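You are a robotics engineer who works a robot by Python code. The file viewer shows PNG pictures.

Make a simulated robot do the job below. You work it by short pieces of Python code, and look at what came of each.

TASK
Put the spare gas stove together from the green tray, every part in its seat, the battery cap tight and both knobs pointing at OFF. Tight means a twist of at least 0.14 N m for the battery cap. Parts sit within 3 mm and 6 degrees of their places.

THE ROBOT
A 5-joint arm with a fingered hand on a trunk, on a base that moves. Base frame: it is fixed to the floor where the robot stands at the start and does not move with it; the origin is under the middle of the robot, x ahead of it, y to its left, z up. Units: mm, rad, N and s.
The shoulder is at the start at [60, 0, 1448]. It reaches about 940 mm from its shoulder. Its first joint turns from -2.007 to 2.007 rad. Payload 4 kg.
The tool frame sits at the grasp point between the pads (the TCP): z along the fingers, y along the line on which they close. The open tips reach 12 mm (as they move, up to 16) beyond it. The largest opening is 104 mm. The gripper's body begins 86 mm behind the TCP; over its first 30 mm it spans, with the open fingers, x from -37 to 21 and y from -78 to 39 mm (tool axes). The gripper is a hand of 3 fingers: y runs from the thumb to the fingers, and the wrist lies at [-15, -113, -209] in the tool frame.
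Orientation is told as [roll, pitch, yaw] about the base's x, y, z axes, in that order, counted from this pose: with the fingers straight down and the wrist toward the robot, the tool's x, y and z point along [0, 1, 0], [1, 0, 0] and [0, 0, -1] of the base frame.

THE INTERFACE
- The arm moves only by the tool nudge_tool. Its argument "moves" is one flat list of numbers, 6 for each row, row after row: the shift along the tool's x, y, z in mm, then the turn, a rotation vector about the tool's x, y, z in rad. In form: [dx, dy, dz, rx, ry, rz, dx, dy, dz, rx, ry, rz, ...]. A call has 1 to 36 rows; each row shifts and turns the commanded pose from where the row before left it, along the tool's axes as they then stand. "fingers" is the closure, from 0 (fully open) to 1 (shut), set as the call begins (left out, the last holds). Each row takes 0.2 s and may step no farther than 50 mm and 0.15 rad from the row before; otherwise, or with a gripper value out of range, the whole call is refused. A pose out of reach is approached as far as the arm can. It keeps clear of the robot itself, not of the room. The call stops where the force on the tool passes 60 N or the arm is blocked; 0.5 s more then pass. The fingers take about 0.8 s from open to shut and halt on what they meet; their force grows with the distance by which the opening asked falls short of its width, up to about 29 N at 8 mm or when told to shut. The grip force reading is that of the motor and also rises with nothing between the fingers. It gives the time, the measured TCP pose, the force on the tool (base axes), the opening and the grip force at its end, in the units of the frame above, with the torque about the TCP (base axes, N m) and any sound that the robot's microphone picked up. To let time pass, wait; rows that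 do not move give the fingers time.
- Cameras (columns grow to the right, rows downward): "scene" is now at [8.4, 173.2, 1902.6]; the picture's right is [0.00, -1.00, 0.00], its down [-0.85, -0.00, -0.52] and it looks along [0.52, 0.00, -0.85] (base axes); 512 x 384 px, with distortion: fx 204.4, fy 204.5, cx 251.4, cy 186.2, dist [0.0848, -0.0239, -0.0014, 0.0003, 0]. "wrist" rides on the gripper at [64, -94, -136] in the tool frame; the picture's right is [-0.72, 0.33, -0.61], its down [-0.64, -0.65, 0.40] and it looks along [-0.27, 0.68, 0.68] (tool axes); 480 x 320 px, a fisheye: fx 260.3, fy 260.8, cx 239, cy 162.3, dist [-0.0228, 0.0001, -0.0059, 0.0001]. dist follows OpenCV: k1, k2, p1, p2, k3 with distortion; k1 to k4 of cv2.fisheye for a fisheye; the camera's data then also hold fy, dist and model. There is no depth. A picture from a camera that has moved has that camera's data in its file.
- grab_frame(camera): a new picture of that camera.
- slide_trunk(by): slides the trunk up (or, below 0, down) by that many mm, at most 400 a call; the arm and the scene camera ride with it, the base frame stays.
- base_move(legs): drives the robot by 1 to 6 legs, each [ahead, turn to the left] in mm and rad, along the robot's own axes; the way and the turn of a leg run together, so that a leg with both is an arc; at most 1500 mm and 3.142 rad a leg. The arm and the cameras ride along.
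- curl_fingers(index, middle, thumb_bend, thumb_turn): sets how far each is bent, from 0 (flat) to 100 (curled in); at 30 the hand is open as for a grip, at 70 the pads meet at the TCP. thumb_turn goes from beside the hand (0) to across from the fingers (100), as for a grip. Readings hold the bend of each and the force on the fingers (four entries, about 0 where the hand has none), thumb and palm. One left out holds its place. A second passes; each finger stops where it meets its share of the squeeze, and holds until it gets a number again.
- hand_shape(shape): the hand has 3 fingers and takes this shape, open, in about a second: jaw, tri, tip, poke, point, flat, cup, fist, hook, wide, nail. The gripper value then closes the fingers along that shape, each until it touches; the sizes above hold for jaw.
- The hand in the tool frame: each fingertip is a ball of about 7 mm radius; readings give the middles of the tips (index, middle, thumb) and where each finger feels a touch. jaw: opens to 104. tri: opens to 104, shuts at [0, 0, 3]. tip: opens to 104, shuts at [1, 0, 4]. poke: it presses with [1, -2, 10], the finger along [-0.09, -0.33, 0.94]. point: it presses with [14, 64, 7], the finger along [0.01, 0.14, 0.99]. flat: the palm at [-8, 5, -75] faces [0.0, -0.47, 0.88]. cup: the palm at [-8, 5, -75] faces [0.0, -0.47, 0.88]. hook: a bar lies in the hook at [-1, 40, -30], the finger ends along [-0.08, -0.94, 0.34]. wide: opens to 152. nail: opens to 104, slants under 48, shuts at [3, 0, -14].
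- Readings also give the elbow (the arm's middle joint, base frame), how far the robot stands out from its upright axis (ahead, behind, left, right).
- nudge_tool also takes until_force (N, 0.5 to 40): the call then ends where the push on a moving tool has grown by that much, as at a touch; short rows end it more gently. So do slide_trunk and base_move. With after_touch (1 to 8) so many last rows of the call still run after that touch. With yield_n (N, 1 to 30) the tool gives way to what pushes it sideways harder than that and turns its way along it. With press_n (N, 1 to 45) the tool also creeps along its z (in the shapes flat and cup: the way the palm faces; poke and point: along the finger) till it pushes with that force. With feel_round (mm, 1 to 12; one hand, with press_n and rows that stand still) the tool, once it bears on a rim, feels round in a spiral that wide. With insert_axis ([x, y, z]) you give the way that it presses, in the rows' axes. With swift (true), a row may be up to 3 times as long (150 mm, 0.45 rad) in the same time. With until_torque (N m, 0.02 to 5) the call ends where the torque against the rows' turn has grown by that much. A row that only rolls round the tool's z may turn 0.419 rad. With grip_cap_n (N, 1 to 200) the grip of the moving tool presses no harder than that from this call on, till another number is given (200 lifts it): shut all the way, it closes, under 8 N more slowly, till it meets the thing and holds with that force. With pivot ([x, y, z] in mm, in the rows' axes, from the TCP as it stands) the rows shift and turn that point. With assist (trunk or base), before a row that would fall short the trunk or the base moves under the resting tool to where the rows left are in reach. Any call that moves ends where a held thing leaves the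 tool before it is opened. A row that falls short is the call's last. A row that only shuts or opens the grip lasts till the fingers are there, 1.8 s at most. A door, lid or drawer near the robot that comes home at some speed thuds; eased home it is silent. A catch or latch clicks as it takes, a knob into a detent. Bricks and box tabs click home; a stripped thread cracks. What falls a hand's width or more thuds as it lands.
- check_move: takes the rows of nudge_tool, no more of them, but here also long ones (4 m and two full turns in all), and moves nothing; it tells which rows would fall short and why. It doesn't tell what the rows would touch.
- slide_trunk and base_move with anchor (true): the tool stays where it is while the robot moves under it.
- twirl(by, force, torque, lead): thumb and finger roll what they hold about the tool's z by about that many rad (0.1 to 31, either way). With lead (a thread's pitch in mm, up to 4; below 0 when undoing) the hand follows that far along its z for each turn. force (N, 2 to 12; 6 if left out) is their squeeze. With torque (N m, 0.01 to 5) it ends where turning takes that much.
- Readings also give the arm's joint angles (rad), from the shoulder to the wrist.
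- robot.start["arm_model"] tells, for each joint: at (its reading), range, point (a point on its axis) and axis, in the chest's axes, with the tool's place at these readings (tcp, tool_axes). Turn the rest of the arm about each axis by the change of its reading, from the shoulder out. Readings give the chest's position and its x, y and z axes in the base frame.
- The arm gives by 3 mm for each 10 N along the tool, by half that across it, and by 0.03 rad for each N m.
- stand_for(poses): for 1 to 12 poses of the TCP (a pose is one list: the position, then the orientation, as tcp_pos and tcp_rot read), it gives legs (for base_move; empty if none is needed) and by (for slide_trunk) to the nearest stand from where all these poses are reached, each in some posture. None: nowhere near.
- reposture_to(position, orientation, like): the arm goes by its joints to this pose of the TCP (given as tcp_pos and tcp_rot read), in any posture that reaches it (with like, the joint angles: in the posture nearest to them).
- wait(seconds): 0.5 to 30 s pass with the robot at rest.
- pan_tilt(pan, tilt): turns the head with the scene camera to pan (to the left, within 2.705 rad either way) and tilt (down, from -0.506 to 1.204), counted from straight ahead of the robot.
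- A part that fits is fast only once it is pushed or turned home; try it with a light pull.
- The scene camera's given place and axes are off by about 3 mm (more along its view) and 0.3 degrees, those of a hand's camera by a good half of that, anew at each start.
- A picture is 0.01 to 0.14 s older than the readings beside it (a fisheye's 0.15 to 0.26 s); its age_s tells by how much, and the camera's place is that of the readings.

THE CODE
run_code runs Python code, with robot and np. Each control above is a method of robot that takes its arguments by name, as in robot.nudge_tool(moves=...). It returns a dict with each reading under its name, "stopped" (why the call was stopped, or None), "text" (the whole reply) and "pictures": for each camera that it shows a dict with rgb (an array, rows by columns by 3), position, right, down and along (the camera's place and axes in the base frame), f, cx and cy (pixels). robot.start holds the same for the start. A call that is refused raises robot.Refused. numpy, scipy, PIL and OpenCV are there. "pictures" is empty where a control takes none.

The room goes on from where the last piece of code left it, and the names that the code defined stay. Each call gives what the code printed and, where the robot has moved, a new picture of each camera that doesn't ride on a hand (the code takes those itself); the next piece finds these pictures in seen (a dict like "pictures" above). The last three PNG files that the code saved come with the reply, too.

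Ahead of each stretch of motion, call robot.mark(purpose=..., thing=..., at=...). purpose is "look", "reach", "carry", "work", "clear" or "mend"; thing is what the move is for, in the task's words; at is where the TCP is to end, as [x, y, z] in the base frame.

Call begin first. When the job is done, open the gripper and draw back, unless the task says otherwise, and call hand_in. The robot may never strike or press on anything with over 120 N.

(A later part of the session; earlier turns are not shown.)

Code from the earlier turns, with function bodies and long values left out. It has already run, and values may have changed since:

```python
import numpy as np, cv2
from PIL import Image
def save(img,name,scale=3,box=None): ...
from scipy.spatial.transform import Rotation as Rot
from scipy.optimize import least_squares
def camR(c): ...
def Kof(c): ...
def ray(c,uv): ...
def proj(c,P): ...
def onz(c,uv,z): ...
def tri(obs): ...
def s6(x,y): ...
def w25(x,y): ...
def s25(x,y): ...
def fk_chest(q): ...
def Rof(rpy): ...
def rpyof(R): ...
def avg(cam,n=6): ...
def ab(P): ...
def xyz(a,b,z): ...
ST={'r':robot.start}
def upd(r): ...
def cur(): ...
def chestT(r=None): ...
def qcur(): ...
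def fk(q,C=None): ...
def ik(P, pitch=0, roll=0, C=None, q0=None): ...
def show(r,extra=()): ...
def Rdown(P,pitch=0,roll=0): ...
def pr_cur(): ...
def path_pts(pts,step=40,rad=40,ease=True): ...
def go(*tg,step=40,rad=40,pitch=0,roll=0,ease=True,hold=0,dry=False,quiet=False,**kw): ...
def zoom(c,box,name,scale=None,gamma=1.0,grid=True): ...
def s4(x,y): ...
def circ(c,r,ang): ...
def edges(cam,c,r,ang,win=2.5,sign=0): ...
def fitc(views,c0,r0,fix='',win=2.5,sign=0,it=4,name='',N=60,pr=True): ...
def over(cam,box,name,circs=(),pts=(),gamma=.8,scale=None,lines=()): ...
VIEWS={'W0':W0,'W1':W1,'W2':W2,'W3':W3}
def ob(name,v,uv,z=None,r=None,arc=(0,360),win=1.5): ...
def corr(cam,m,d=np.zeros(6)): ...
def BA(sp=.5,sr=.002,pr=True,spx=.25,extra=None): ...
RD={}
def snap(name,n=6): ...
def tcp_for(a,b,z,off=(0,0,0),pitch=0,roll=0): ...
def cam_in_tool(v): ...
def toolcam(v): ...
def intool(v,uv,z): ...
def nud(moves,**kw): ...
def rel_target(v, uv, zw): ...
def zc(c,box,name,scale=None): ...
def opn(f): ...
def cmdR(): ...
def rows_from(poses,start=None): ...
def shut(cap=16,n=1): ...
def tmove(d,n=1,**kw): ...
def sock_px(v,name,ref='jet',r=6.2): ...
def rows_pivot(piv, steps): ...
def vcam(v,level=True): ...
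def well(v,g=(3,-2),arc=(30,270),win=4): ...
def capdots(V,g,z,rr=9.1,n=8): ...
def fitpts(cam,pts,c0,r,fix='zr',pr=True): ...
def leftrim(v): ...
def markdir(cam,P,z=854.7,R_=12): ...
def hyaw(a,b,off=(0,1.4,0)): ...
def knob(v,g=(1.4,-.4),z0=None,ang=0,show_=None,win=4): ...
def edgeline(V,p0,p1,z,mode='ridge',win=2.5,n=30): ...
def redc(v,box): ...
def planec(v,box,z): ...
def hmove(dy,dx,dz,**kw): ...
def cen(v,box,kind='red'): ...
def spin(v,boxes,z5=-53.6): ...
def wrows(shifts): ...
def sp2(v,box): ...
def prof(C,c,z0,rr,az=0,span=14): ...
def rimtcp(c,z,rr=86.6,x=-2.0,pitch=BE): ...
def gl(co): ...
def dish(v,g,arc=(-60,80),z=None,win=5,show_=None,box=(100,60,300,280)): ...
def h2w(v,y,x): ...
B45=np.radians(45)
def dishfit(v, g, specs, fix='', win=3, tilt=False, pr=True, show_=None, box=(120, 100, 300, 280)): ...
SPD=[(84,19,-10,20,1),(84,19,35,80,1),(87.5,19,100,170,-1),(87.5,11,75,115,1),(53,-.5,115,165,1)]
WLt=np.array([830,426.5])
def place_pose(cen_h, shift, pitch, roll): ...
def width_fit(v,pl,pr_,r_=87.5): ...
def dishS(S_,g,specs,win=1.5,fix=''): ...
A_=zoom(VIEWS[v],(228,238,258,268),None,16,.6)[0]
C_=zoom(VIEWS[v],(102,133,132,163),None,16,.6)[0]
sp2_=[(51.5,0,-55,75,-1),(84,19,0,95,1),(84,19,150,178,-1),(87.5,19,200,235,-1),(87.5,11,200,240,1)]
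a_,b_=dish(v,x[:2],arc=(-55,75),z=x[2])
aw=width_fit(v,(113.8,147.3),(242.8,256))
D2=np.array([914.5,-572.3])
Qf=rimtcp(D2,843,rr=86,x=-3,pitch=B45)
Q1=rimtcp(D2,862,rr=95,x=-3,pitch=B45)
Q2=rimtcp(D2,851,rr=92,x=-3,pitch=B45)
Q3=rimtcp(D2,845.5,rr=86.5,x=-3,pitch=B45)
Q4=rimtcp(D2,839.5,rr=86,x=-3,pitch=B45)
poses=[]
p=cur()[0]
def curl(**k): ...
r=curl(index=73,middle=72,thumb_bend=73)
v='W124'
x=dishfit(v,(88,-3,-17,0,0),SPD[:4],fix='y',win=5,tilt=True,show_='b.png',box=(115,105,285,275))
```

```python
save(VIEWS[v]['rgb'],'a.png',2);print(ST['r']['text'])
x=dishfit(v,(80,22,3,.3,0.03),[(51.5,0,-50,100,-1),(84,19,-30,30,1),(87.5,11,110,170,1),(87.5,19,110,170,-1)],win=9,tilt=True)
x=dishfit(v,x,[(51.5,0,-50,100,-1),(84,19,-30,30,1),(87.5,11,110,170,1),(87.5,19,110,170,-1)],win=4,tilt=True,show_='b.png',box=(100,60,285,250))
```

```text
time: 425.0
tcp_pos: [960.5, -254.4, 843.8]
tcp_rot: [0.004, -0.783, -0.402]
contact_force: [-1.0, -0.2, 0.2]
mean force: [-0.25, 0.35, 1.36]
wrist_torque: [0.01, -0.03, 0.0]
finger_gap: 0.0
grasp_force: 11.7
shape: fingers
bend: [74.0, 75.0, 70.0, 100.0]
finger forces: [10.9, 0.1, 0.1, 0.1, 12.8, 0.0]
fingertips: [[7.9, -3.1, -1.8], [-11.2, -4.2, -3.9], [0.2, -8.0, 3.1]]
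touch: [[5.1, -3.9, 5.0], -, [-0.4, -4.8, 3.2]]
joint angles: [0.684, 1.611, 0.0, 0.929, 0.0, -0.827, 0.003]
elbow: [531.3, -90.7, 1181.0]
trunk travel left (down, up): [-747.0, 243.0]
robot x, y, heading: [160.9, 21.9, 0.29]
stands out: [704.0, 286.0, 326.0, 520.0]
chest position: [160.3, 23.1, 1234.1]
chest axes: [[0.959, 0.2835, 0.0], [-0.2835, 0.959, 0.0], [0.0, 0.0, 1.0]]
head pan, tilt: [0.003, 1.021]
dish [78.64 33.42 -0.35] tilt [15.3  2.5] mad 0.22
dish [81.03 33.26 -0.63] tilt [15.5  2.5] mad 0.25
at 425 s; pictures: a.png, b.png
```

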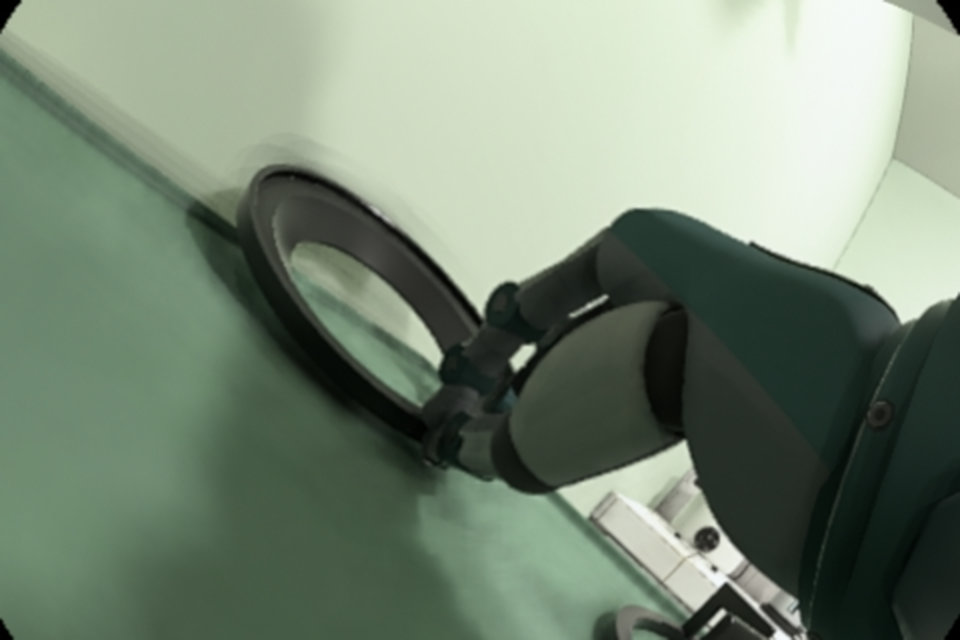

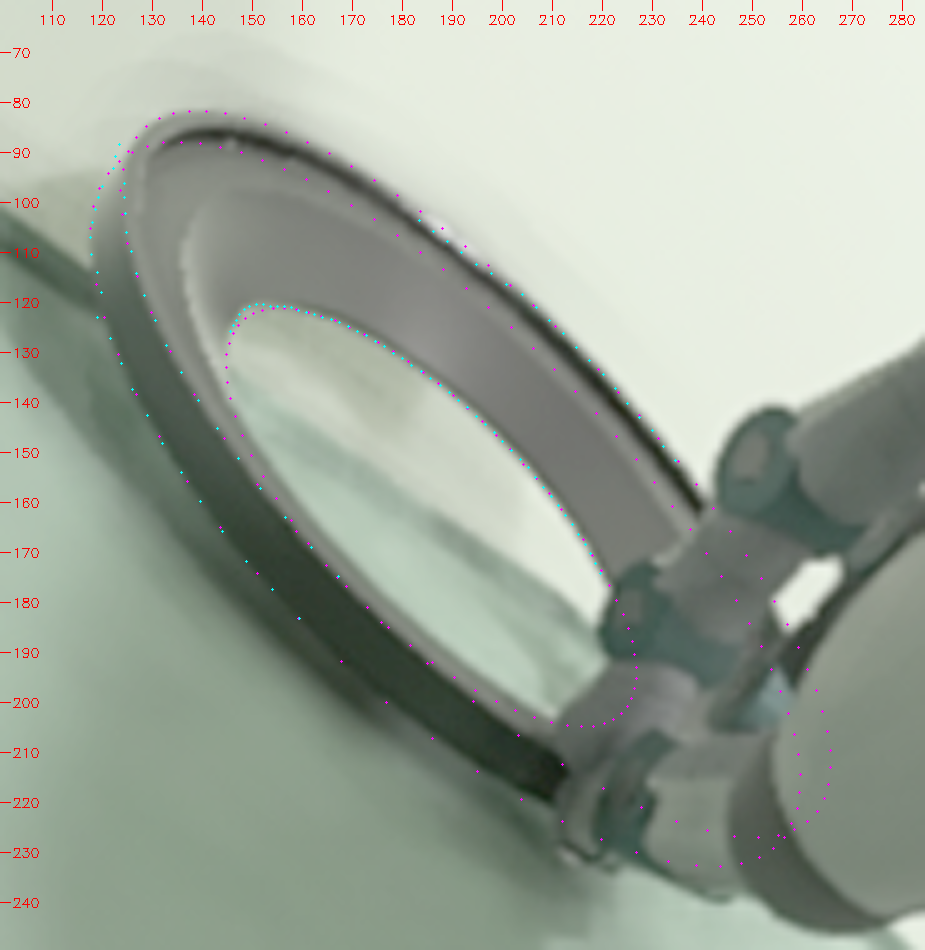

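```python
r=nud(wrows([(-2,0,1),(-5,0,1),(-7,0,0),(-8,0,0),(-8,0,0),(-7,0,0),(-5,0,0),(-3,0,0)]));print(r['fingertips'],r['bend'])
v='W125';snap(v);save(VIEWS[v]['rgb'],'a.png',2)
```

```text
t 426.3 stop stopped in row 5: the held thing left the tool; the commanded pose is now the measured one | ab [ 838.5 -505.   847.2] rot [0.005, -0.788, -0.403] F [-0.6, 0.0, 1.8] T [0.01, -0.03, -0.02] gap 0.0 gf 0.3 ff [0.1, 0.1, 0.1, 0.0, 0.0, 0.1]
    joints allow a turn about the tool's z of [0.0, 0.0]
    stopped in row 5 the held thing left the tool; the commanded pose is now the measured one
[[6.2, 3.8, 1.5], [-10.3, 1.6, -0.5], [1.0, -2.3, 2.3]] [72.0, 72.0, 70.0, 100.0]
snap W125 fk-read [-0.4 -0.8 -0.4] [0.8 3.  2.5]
at 426 s; pictures: scene, a.png
```

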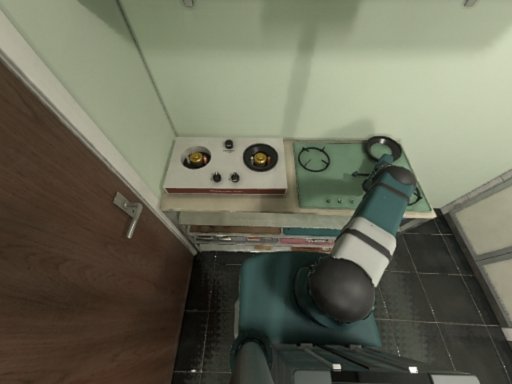

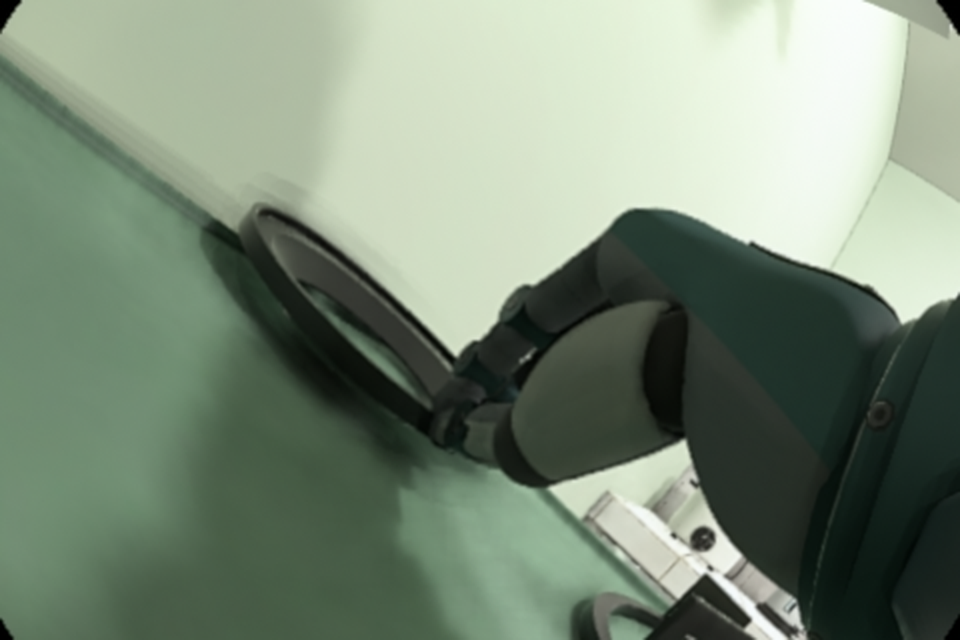

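```python
r=nud(wrows([(0,0,4),(1,1,8),(3,3,10),(3,4,9),(2,3,6),(1,1,3)]),fingers=.89);print(r['fingertips'],r['bend'],r['shape'])
v='W126';snap(v);V=vcam(v);zt=RD[v]['tcp_pos'][2];save(VIEWS[v]['rgb'],'b.png',2)
zoom(V,(80,105,285,295),'a.png',gamma=.45)
```

```text
t 428.1 stop None | ab [ 853.  -505.3  886.4] rot [0.005, -0.787, -0.389] F [-0.1, -0.7, 0.0] T [-0.01, -0.01, 0.01] gap 12.7 gf 0.0 ff [0.1, 0.0, 0.0, 0.1, 0.0, 0.0]
    joints allow a turn about the tool's z of [0.0, 0.0]
[[5.6, 13.2, 3.8], [-10.5, 12.8, 3.9], [0.1, -13.6, 3.0]] [66.0, 66.0, 65.0, 100.0] jaw
snap W126 fk-read [-1.3  0.3 -0.2] [0.4 2.1 0.5]
at 428 s; pictures: scene, b.png, a.png
```

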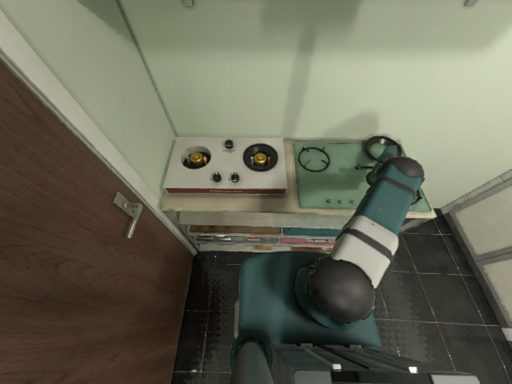

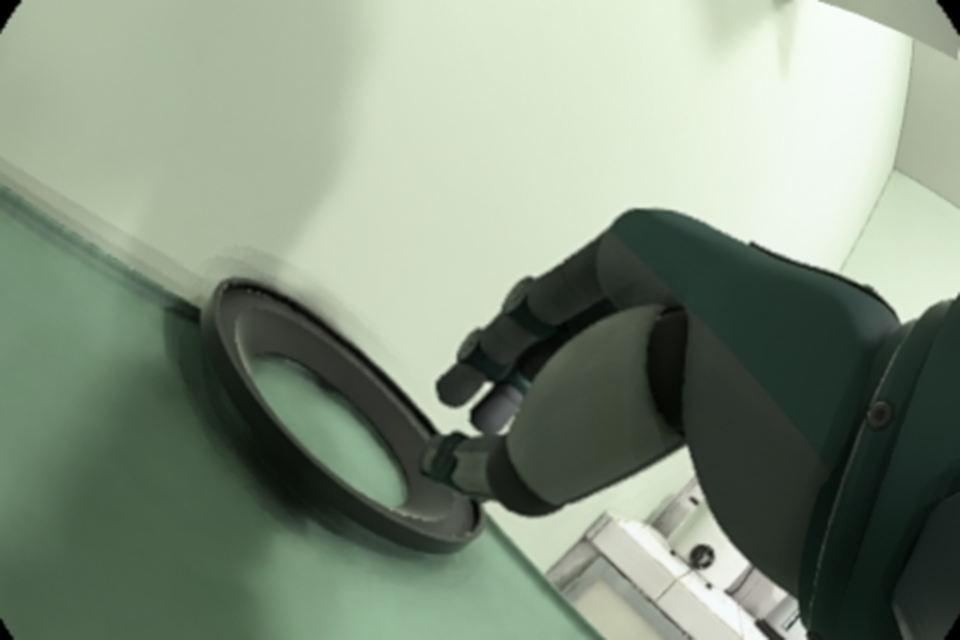

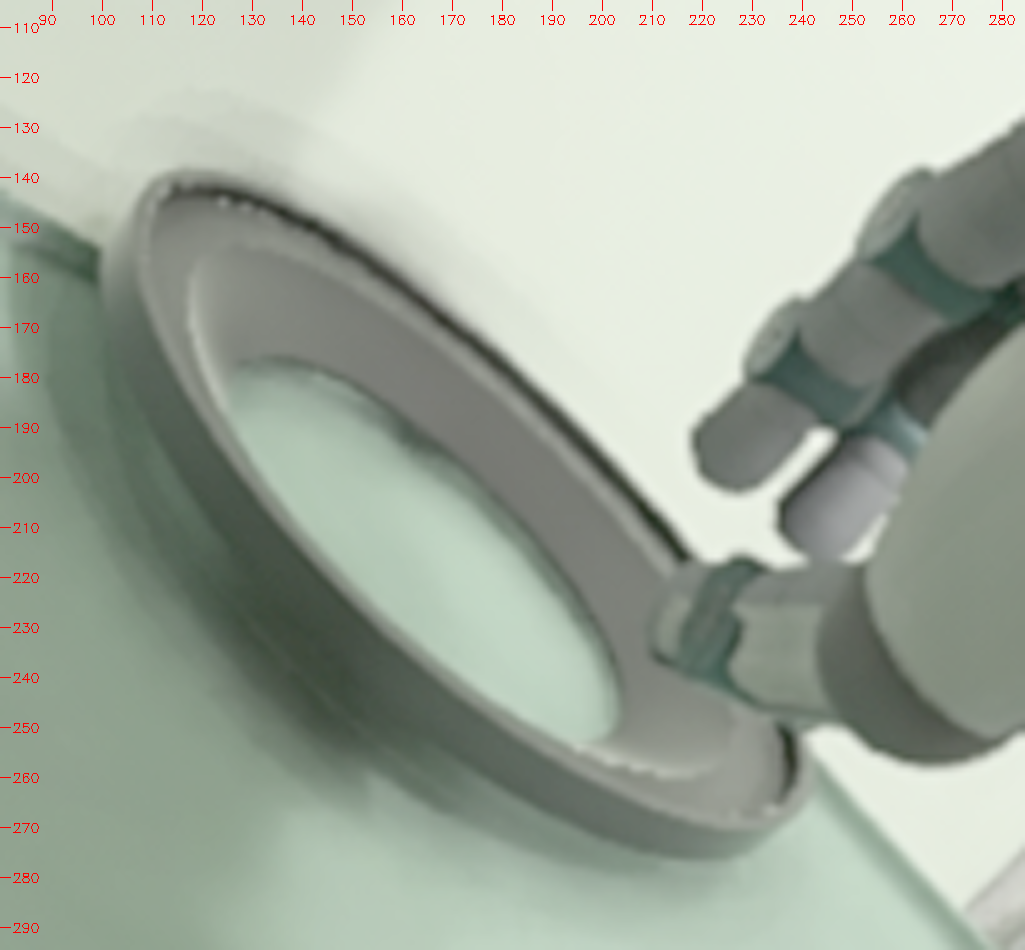

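```python
sp3_=[(51.5,0,-75,-20,-1),(51.5,0,50,90,-1),(84,19,-10,80,1),(87.5,19,110,235,-1),(87.5,11,195,240,1),(87.5,11,85,115,1),(87.5,19,245,275,1)]
x=dishfit(v,(92,20,-56,.06,.05),sp3_,win=7,tilt=True)
x=dishfit(v,x,sp3_,win=3,tilt=True,show_='a.png',box=(80,105,285,295));print(h2w(v,x[0],x[1]),823.5-zt)
aw=width_fit(v,(104.8,147),(237.5,268));print(aw,h2w(v,*aw))
```

```text
dish [ 87.24  16.33 -57.83] tilt [2.7 3.4] mad 0.52
dish [ 87.39  16.27 -57.88] tilt [2.8 3.4] mad 0.51
[ 931.393 -547.176] -62.89999999999998
[83.494 16.049] [ 928.217 -544.916]
at 428 s; pictures: a.png
```

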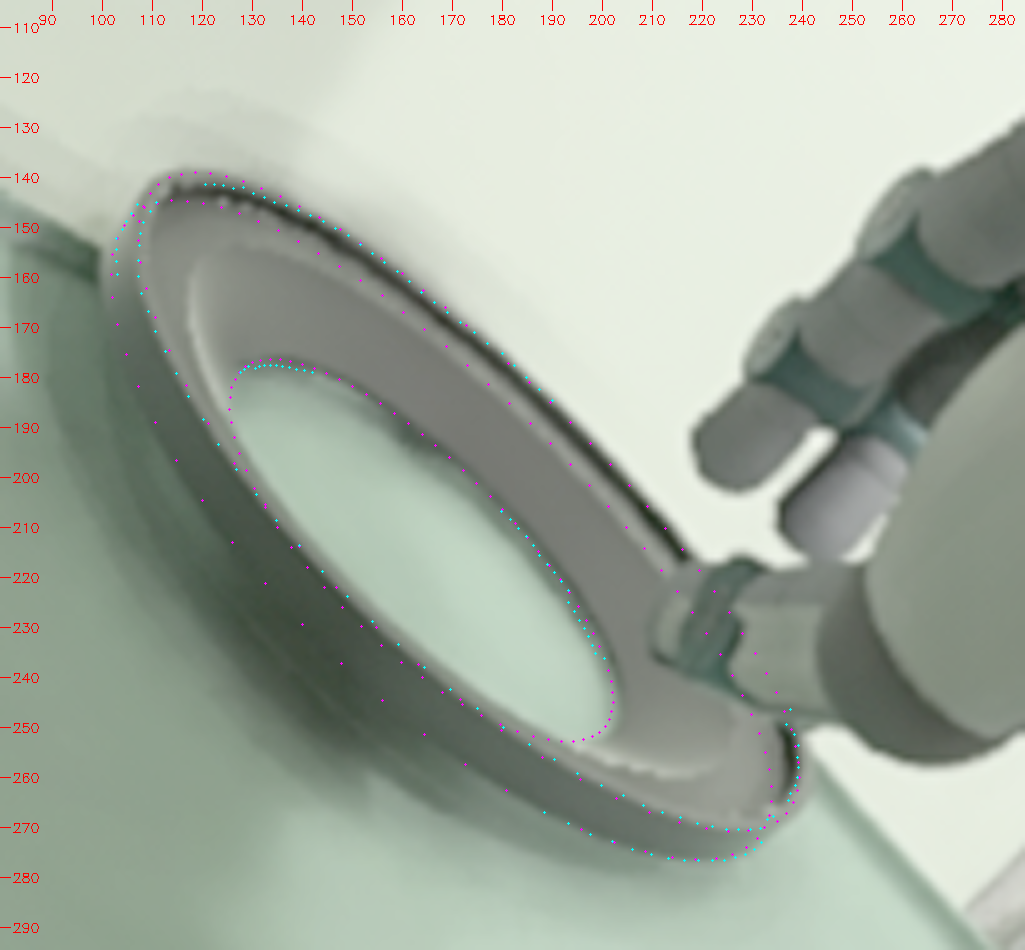

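```python
D2=np.array([928.6,-545.3]);PI,RO=np.radians(48),.055
def rimtcp2(c,z,rr,x,pitch,roll):
    P=xyz(c[0],c[1],z);Q=P.copy()
    for _ in range(6):
        ex=Rdown(Q,pitch,roll)[:,0].copy();ex[2]=0;ex/=np.linalg.norm(ex);ey=np.cross(ex,[0,0,1.]);Q=P-rr*ey-x*ex
    return Q
Qf=rimtcp2(D2,843,86,-3,PI,RO);q,T_,e=ik(Qf,PI,RO);print(ab(Qf),q,e,'wrist',ab(T_[:3,3]+T_[:3,:3]@np.array([-15,-113,-209.])))
robot.mark(purpose='mend',thing='second drip dish',at=[float(x) for x in Qf])
Q1=rimtcp2(D2,864,95,-3,PI,RO);Q2=rimtcp2(D2,851,92,-3,PI,RO);Q3=rimtcp2(D2,845.5,87,-3,PI,RO);Q4=rimtcp2(D2,839.5,86,-3,PI,RO)
poses=[];p=cur()[0]
for k,(A,B,n) in enumerate(((p,Q1,6),(Q1,Q2,3),(Q2,Q3,4),(Q3,Q4,5))):
    for u in np.linspace(0,1,n+1)[1:]:
        P=A+(B-A)*u;w_=u if k==0 else 1;poses.append((P,Rdown(P,B45+(PI-B45)*w_,RO*w_)))
r=nud(rows_from(poses),until_force=3,grip_cap_n=13);print(r['fingertips'],r['bend'])
v='W127';snap(v)
x=dishfit(v,(86.5,-3,-15,.05,.05),SPD[:4],fix='y',win=5,tilt=True,show_='b.png',box=(115,105,285,275))
```

```text
[ 862.248 -490.505  843.   ] [ 0.652  1.64   0.918 -0.9    0.055] 3.606310639398066e-13 wrist [ 668.186 -364.033  898.017]
t 432.3 stop stopped in row 18: the force on the tool changed by as much as was asked; the commanded pose now lies on the row's line, as far along as the tool got | ab [ 864.4 -489.   844.3] rot [0.082, -0.838, -0.43] F [0.7, 0.1, 2.7] T [0.01, 0.01, -0.02] gap 11.4 gf 0.0 ff [0.0, 0.0, 0.0, 0.1, 2.8, 0.0]
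    touch [None, None, [3.5, -15.5, 11.4]]
    joints allow a turn about the tool's z of [0.0, 0.0]
    stopped in row 18 the force on the tool changed by as much as was asked; the commanded pose now lies on the row's line, as far along as the tool got
[[5.6, 13.2, 3.8], [-10.5, 12.8, 3.9], [0.2, -11.7, 2.9]] [66.0, 66.0, 66.0, 100.0]
snap W127 fk-read [-1.5  0.7  0.4] [-1.  -0.   2.9]
dish [ 86.5    0.32 -12.74] tilt [2.7 3. ] mad 0.1
at 432 s; pictures: scene, b.png
```

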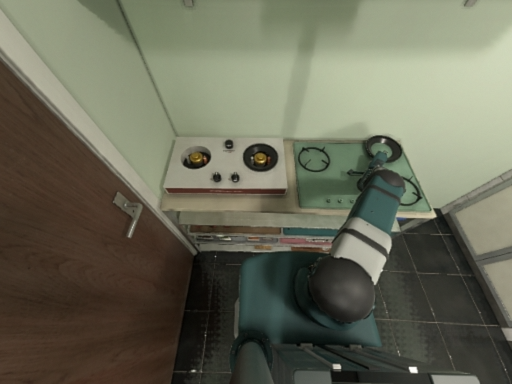

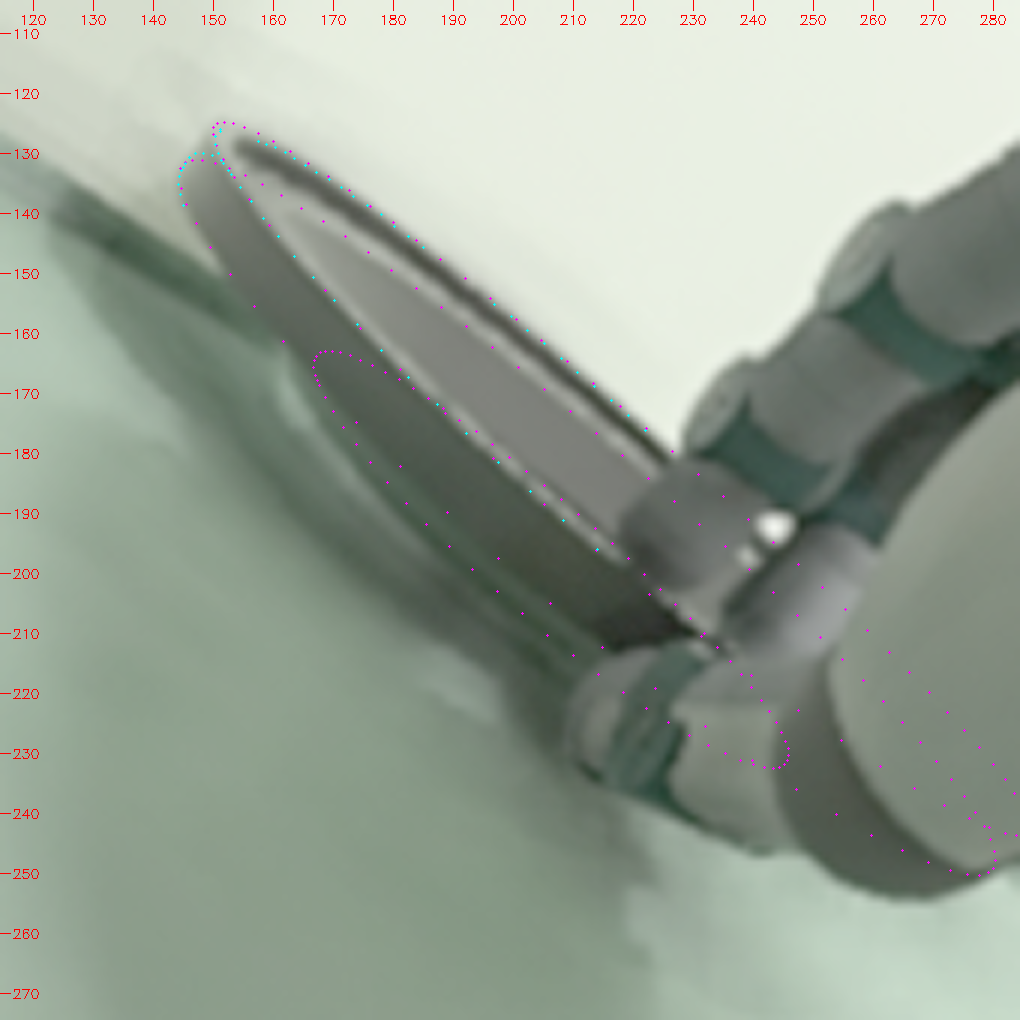

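```python
r=shut(13,4);print(r['bend'])
v='W128';snap(v)
x=dishfit(v,(88,0,-12,.05,.05),SPD[:4],fix='y',win=5,tilt=True,show_='b.png',box=(115,105,285,275))
```

```text
t 433.6 stop None | ab [ 864.7 -487.7  843.6] rot [0.079, -0.837, -0.425] F [-1.4, 0.5, 1.0] T [-0.02, 0.0, -0.02] gap 2.4 gf 13.1 ff [6.9, 5.8, 0.0, 0.1, 11.3, 0.0]
    mean force [0.07, 0.27, 1.77]
    touch [[6.2, 3.4, 2.2], [-14.2, 5.0, 8.2], [-0.6, -2.8, 4.9]]
    joints allow a turn about the tool's z of [0.0, 0.0]
   tips [[5.7, 7.5, 4.0], [-12.0, 9.2, 3.6], [0.2, -6.1, 1.8]]
[70.0, 69.0, 69.0, 100.0]
snap W128 fk-read [-2.  -0.4  0. ] [-0.8  1.   0.4]
dish [ 88.     0.06 -12.43] tilt [2.8 2.8] mad 0.12
at 434 s; pictures: scene, b.png
```

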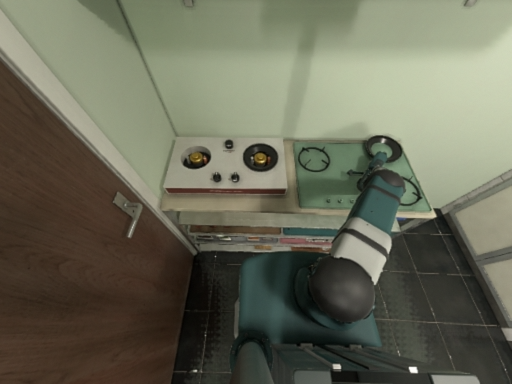

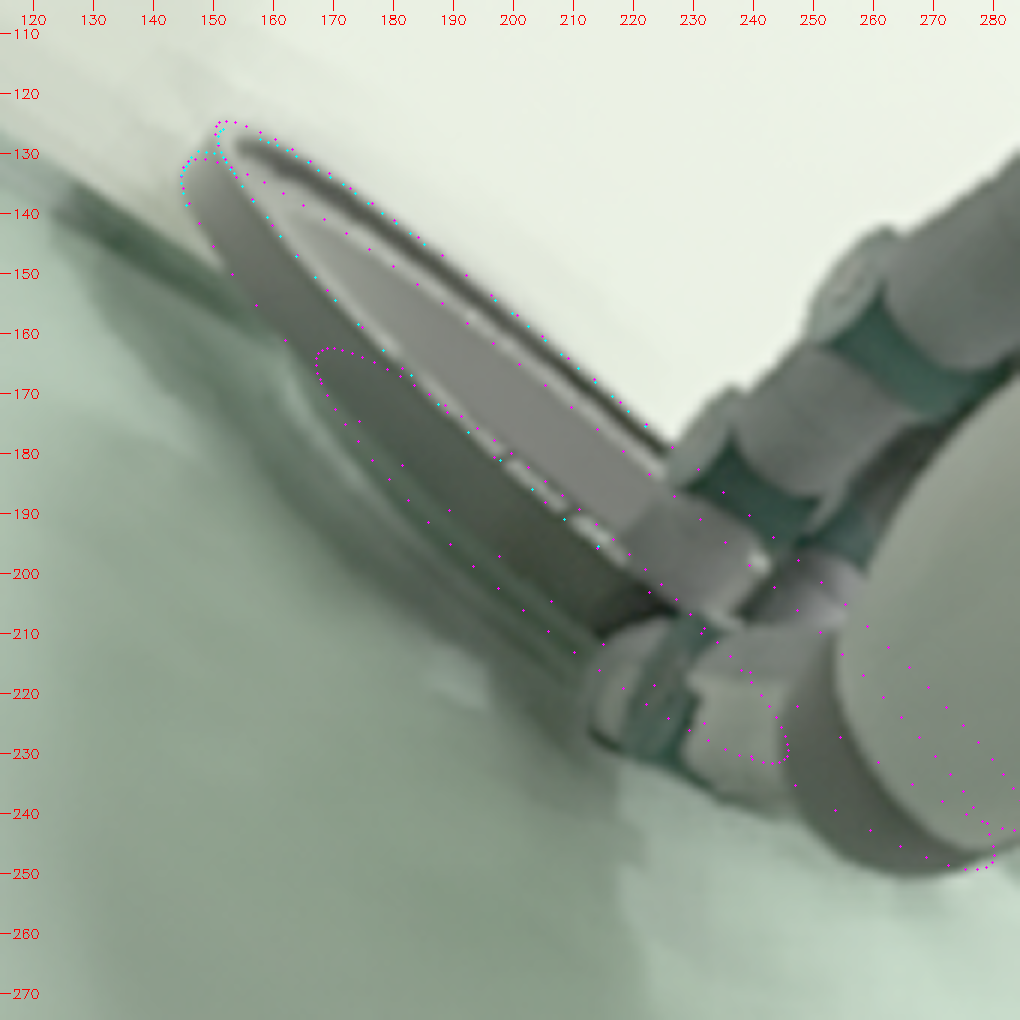

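```python
robot.mark(purpose='carry',thing='second drip dish',at=[float(x) for x in rimtcp(WLt,910,pitch=B45)])
p=cur()[0];Q=hmove(-45,6,8)
r=go(hmove(-8,1,6),Q,pitch=PI,roll=RO,step=5,rad=6);print(r['fingertips'],r['bend'])
v='W129';snap(v)
x=dishfit(v,(88,0,-16,0,.05),SPD[:4],fix='y',win=7,tilt=True)
x=dishfit(v,x,SPD[:4],fix='y',win=4,tilt=True,show_='b.png',box=(105,95,285,275))
```

```text
t 436.2 stop None | ab [ 832.3 -454.8  851.1] rot [0.081, -0.833, -0.414] F [1.0, -0.7, -0.2] T [0.01, 0.03, -0.02] gap 1.9 gf 12.9 ff [7.1, 4.3, 0.1, 0.0, 12.3, 0.1]
    touch [[6.3, 3.0, 2.5], [-10.8, 3.1, 1.3], [-0.3, -2.2, 6.1]]
    joints allow a turn about the tool's z of [0.0, 0.0]
   err [-1.9 -1.6 -0.5]
[[5.7, 7.5, 4.0], [-11.5, 8.1, 3.8], [0.2, -6.1, 1.8]] [70.0, 69.0, 69.0, 100.0]
snap W129 fk-read [0.  1.3 0.1] [ 2.3  2.3 -0.5]
dish [ 88.    -8.73 -19.3 ] tilt [-4.5  0.1] mad 0.47
dish [ 88.    -2.91 -19.63] tilt [-5.8 -0.4] mad 0.21
at 436 s; pictures: scene, b.png
```

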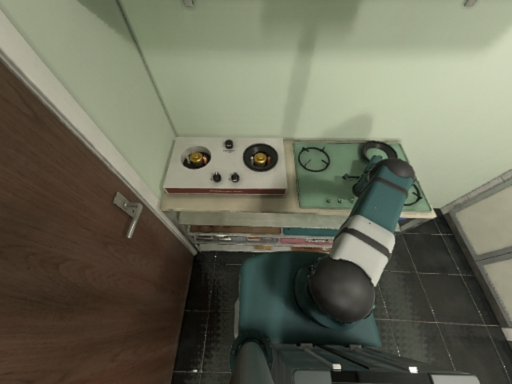

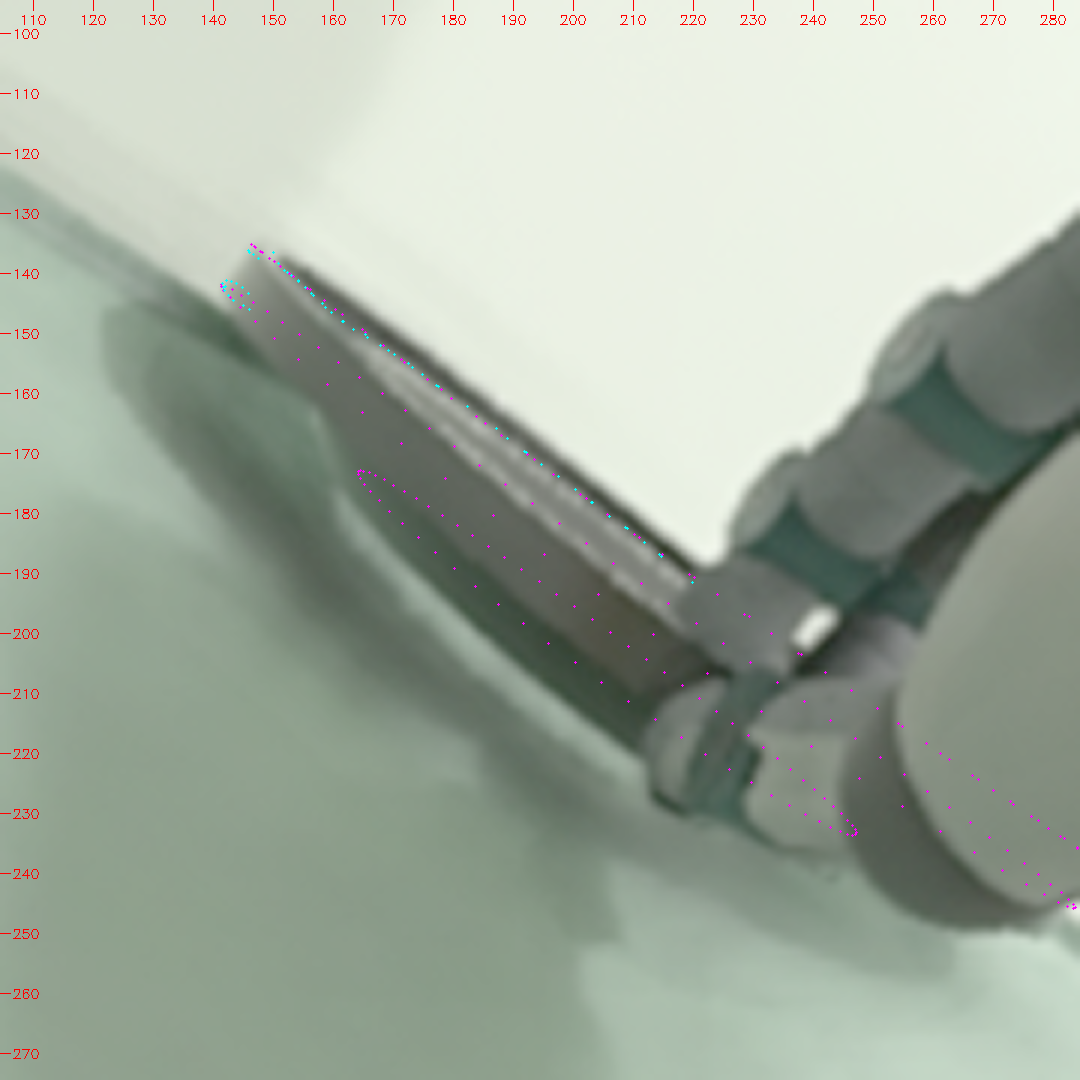

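```python
RO=.02
r=go(hmove(-6,2,16),pitch=PI,roll=RO,step=3,fingers=1,grip_cap_n=16,hold=2);print(r['fingertips'],r['bend'])
v='W130';snap(v);zoom(VIEWS[v],(95,105,285,285),'b.png',gamma=.45)
```

```text
t 438.4 stop None | ab [ 828.8 -449.8  866.1] rot [0.032, -0.835, -0.372] F [-0.7, 0.5, -1.5] T [0.01, 0.06, 0.01] gap 2.7 gf 15.6 ff [9.5, 5.0, 0.0, 0.0, 15.7, 0.0]
    mean force [0.17, 0.15, -1.32]
    touch [[5.6, 3.5, 3.0], [-11.1, 3.3, 2.8], [0.3, -2.5, 5.3]]
    joints allow a turn about the tool's z of [0.0, 0.0]
   err [-0.1 -0.4 -1. ]
[[5.8, 8.2, 4.2], [-11.5, 8.1, 3.8], [1.2, -6.6, 1.3]] [70.0, 69.0, 69.0, 100.0]
snap W130 fk-read [-0.4  0.6  0.3] [ 1.2 -1.  -0.2]
at 438 s; pictures: scene, b.png
```

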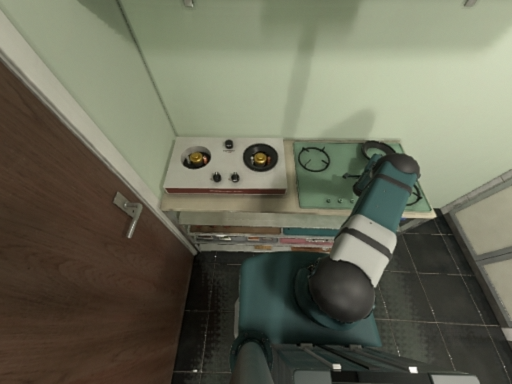

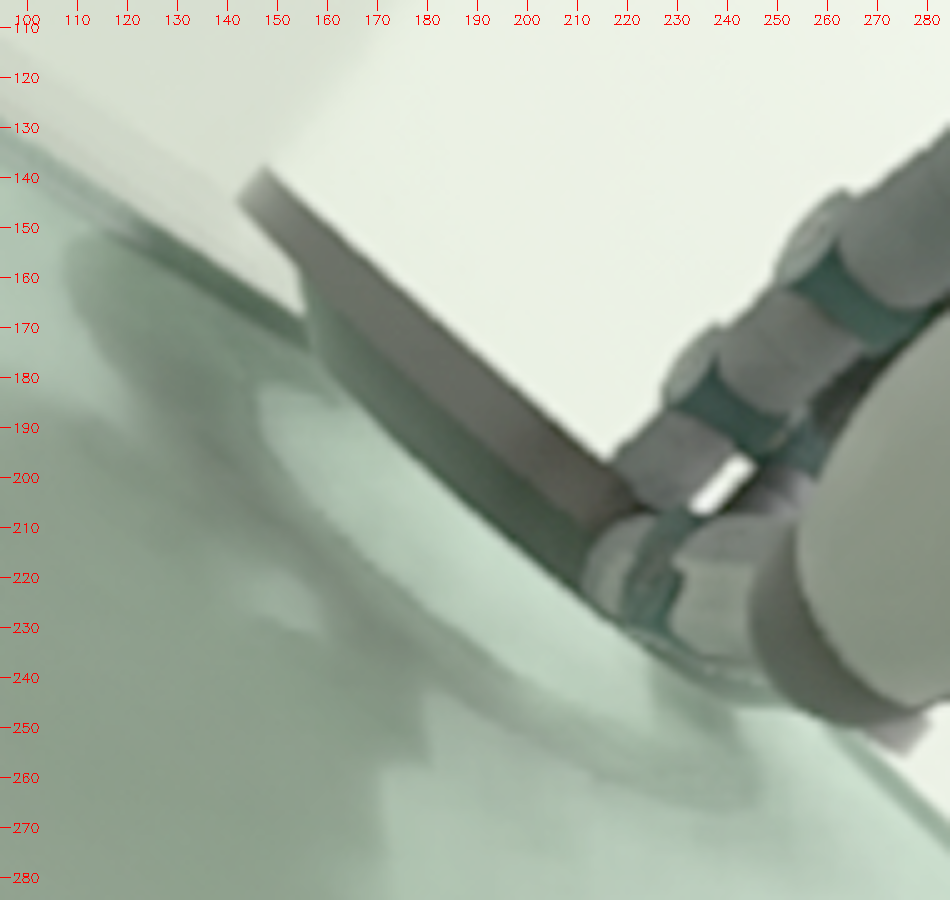

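```python
def ends(v,thr=.5):
    g=VIEWS[v]['rgb'].astype(float).mean(2);return g
def dish_side(v,pts):
    # pts: left top, left bottom, right top, right bottom corners of the rim wall seen edge-on
    V=vcam(v);an=np.radians(np.arange(0,360,1.))
    def P3(x,dz):
        L=np.c_[87.5*np.cos(an),87.5*np.sin(an),np.full(len(an),dz)]@Rot.from_rotvec([x[4],-x[3],0]).as_matrix().T+x[:3]
        return proj(V,np.array([xyz(*l) for l in L]))
    d=np.array(pts[2],float)-pts[0];d/=np.linalg.norm(d)
    def res(x):
        o=[]
        for dz,a,b in ((19,pts[0],pts[2]),(11,pts[1],pts[3])):
            P=P3(x,dz);s=P@d;o+=list(P[s.argmin()]-a)+list(P[s.argmax()]-b)
        e=x[:3]+Rot.from_rotvec([x[4],-x[3],0]).apply([-87.5,0,11]);o.append((e[2]+5.7)*.5)
        return np.array(o)
    s=least_squares(res,[86,-3,-28,-.12,0],x_scale=[1,1,1,.01,.01],diff_step=1e-3);print('side fit',s.x[:3].round(1),np.degrees(s.x[3:]).round(1),s.fun.round(1));return s.x
xs=dish_side('W130',[(147.3,137.3),(141.8,144.5),(281,249.3),(275.8,255.8)])
r=go(hmove(-25,60,14),pitch=PI,roll=0,step=9);print(r['fingertips'],r['bend'])
v='W131';snap(v);zoom(VIEWS[v],(95,105,285,285),'b.png',gamma=.45)
```

```text
side fit [ 89.1  -7.3 -27.3] [-7.   2.2] [-0.   0.4  0.  -0.   0.  -0.4 -0.   0.  -0. ]
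t 440.9 stop stopped in row 10: the held thing left the tool; the commanded pose is now the measured one | ab [ 846.4 -390.8  880.3] rot [0.001, -0.838, -0.265] F [-0.2, 0.0, -0.3] T [-0.03, -0.02, -0.01] gap 0.3 gf 14.0 ff [0.1, 0.1, 0.0, 0.0, 0.0, 0.0]
    joints allow a turn about the tool's z of [0.0, 0.0]
    stopped in row 10 the held thing left the tool; the commanded pose is now the measured one
   err [ 1.8 -3.4  0.2]
[[5.8, 4.5, 4.1], [-11.2, 4.1, 3.0], [-0.1, -4.4, 2.9]] [70.0, 71.0, 70.0, 100.0]
snap W131 fk-read [-1.8  0.7  0.2] [-0.6  0.3 -1.2]
at 441 s; pictures: scene, b.png
```

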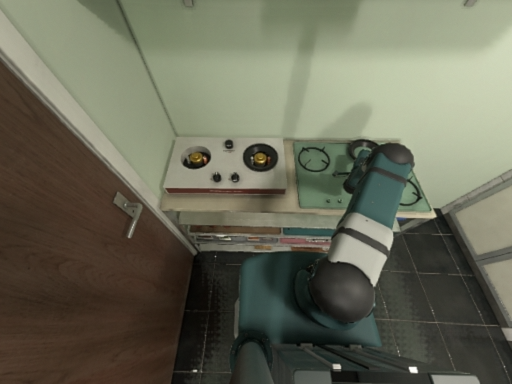

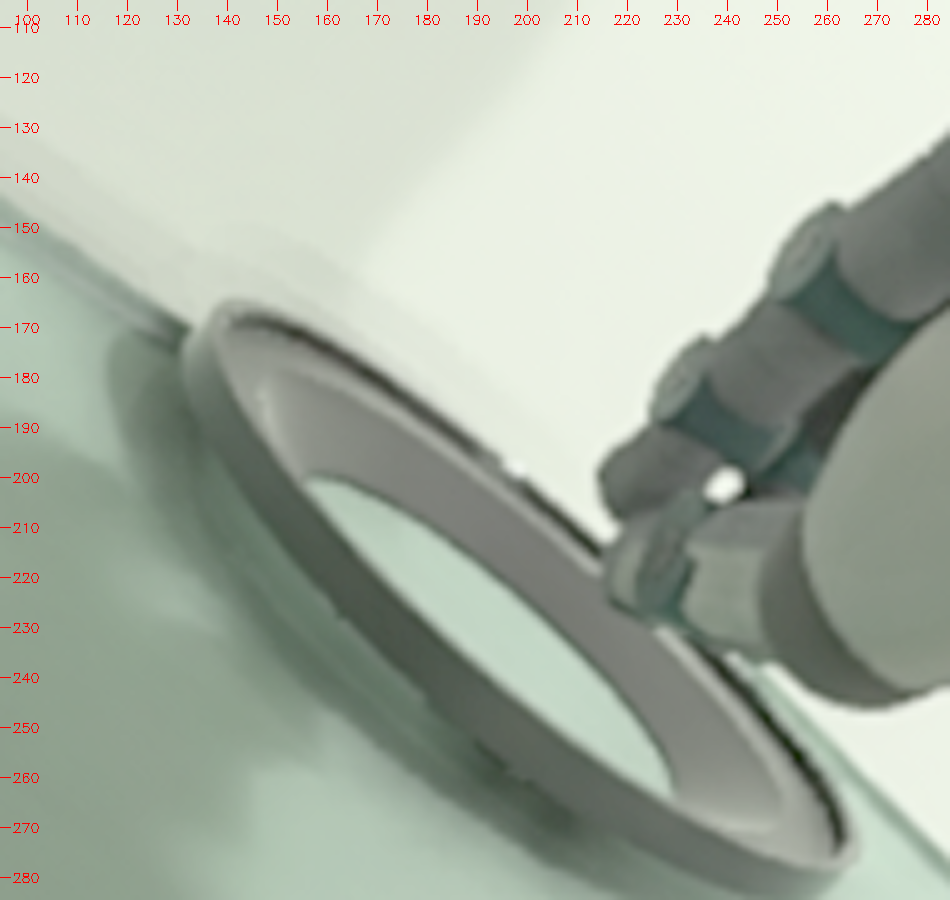

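```python
r=nud(wrows([(0,0,1.5),(0,0,1.5)]),fingers=.89,grip_cap_n=200);print(r['fingertips'])
v='W132';snap(v);V=vcam(v);zt=RD[v]['tcp_pos'][2];save(VIEWS[v]['rgb'],'b.png',2)
sp4_=[(51.5,0,-15,75,-1),(84,19,10,95,1),(84,19,150,178,-1),(87.5,19,200,235,-1),(87.5,11,200,240,1),(87.5,19,240,270,1)]
x=dishfit(v,(92,-6,-56),sp4_,win=8,tilt=False)
x=dishfit(v,x,sp4_,win=3,tilt=True,show_='a.png',box=(105,135,295,305));print(h2w(v,x[0],x[1]),823.5-zt)
```

```text
t 441.8 stop None | ab [ 846.5 -390.4  883.2] rot [0.001, -0.842, -0.267] F [0.2, -0.5, 0.2] T [-0.03, 0.0, 0.01] gap 8.7 gf 0.1 ff [0.0, 0.0, 0.0, 0.0, 0.0, 0.0]
    joints allow a turn about the tool's z of [0.0, 0.0]
[[6.2, 12.1, 4.1], [-11.2, 13.2, 3.8], [0.1, -13.1, 3.5]]
snap W132 fk-read [-1.5  0.3  0.5] [0.2 3.2 0.8]
dish [ 93.21 -20.28 -56.64] tilt [0. 0.] mad 0.4
dish [ 94.77 -20.59 -57.38] tilt [-0.   0.8] mad 0.3
[ 916.29  -457.657] -59.700000000000045
at 442 s; pictures: scene, b.png, a.png
```

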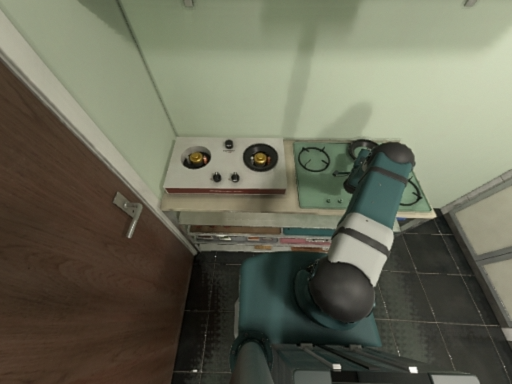

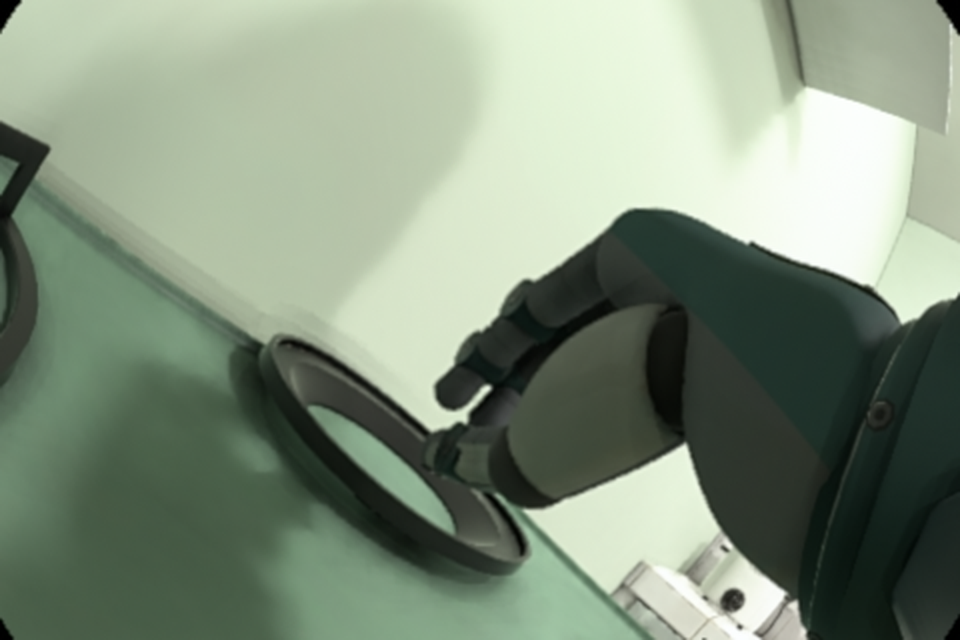

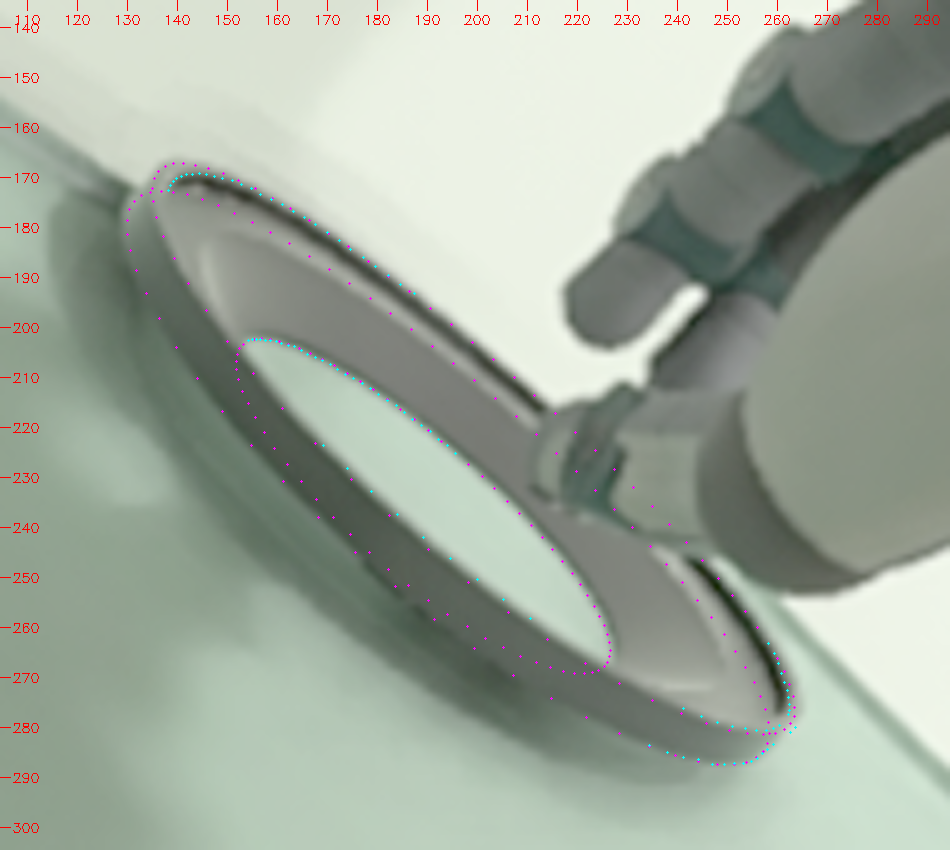

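```python
D2=np.array([915.3,-457.]);PI,RO=np.radians(47),0.
robot.mark(purpose='mend',thing='second drip dish',at=[float(x) for x in rimtcp2(D2,857,82,-3,PI,RO)])
Q1=rimtcp2(D2,864,95,-3,PI,RO);Q2=rimtcp2(D2,851,92,-3,PI,RO);Q3=rimtcp2(D2,845.5,86,-3,PI,RO);Q4=rimtcp2(D2,839.5,84.5,-3,PI,RO)
poses=[];p=cur()[0];p0_=pr_cur()[0]
for k,(A,B,n) in enumerate(((p,Q1,5),(Q1,Q2,3),(Q2,Q3,4),(Q3,Q4,5))):
    for u in np.linspace(0,1,n+1)[1:]:
        P=A+(B-A)*u;w_=u if k==0 else 1;poses.append((P,Rdown(P,p0_+(PI-p0_)*w_,0)))
r=nud(rows_from(poses),until_force=3);print(r['fingertips'],r['bend'])
v='W133';snap(v)
x=dishfit(v,(86,-3,-17,0,0),SPD[:4],fix='y',win=5,tilt=True,show_='a.png',box=(115,105,285,275))
r=nud(wrows([(1.5,0,1),(1,0,2.5),(.7,0,3.5),(.6,0,3.5),(.5,0,3),(.2,0,1.5)]));print(r['fingertips'])
v='W134';snap(v);zoom(VIEWS[v],(105,105,285,285),'b.png',gamma=.45)
```

```text
t 445.5 stop stopped in row 16: the force on the tool changed by as much as was asked; the commanded pose now lies on the row's line, as far along as the tool got | ab [ 844.5 -407.1  844.5] rot [-0.001, -0.821, -0.285] F [0.9, 0.4, 1.9] T [-0.02, -0.09, 0.01] gap 10.9 gf 0.1 ff [0.0, 0.1, 0.1, 0.0, 2.1, 0.1]
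    touch [None, None, [3.5, -15.5, 11.7]]
    joints allow a turn about the tool's z of [0.0, 0.0]
    stopped in row 16 the force on the tool changed by as much as was asked; the commanded pose now lies on the row's line, as far along as the tool got
[[5.8, 12.5, 3.7], [-11.2, 13.2, 3.8], [-0.3, -11.5, 2.4]] [66.0, 66.0, 66.0, 100.0]
snap W133 fk-read [-0.6 -0.1  0.9] [-1.7 -1.6 -0.5]
dish [ 86.    -3.8  -17.25] tilt [-0.3  0.6] mad 0.19
t 447.2 stop None | ab [ 847.  -409.9  859. ] rot [-0.003, -0.821, -0.286] F [0.2, 0.4, -0.4] T [0.02, 0.03, -0.01] gap 11.1 gf 0.0 ff [0.0, 0.1, 0.0, 0.0, 0.6, 0.1]
    touch [None, None, [-0.6, -9.3, 8.5]]
    joints allow a turn about the tool's z of [0.0, 0.0]
[[5.8, 12.5, 3.7], [-11.2, 13.2, 3.8], [-0.8, -14.1, 3.5]]
snap W134 fk-read [-1.1 -0.4  0.2] [ 0.4  0.9 -0. ]
at 447 s; pictures: scene, a.png, b.png
```

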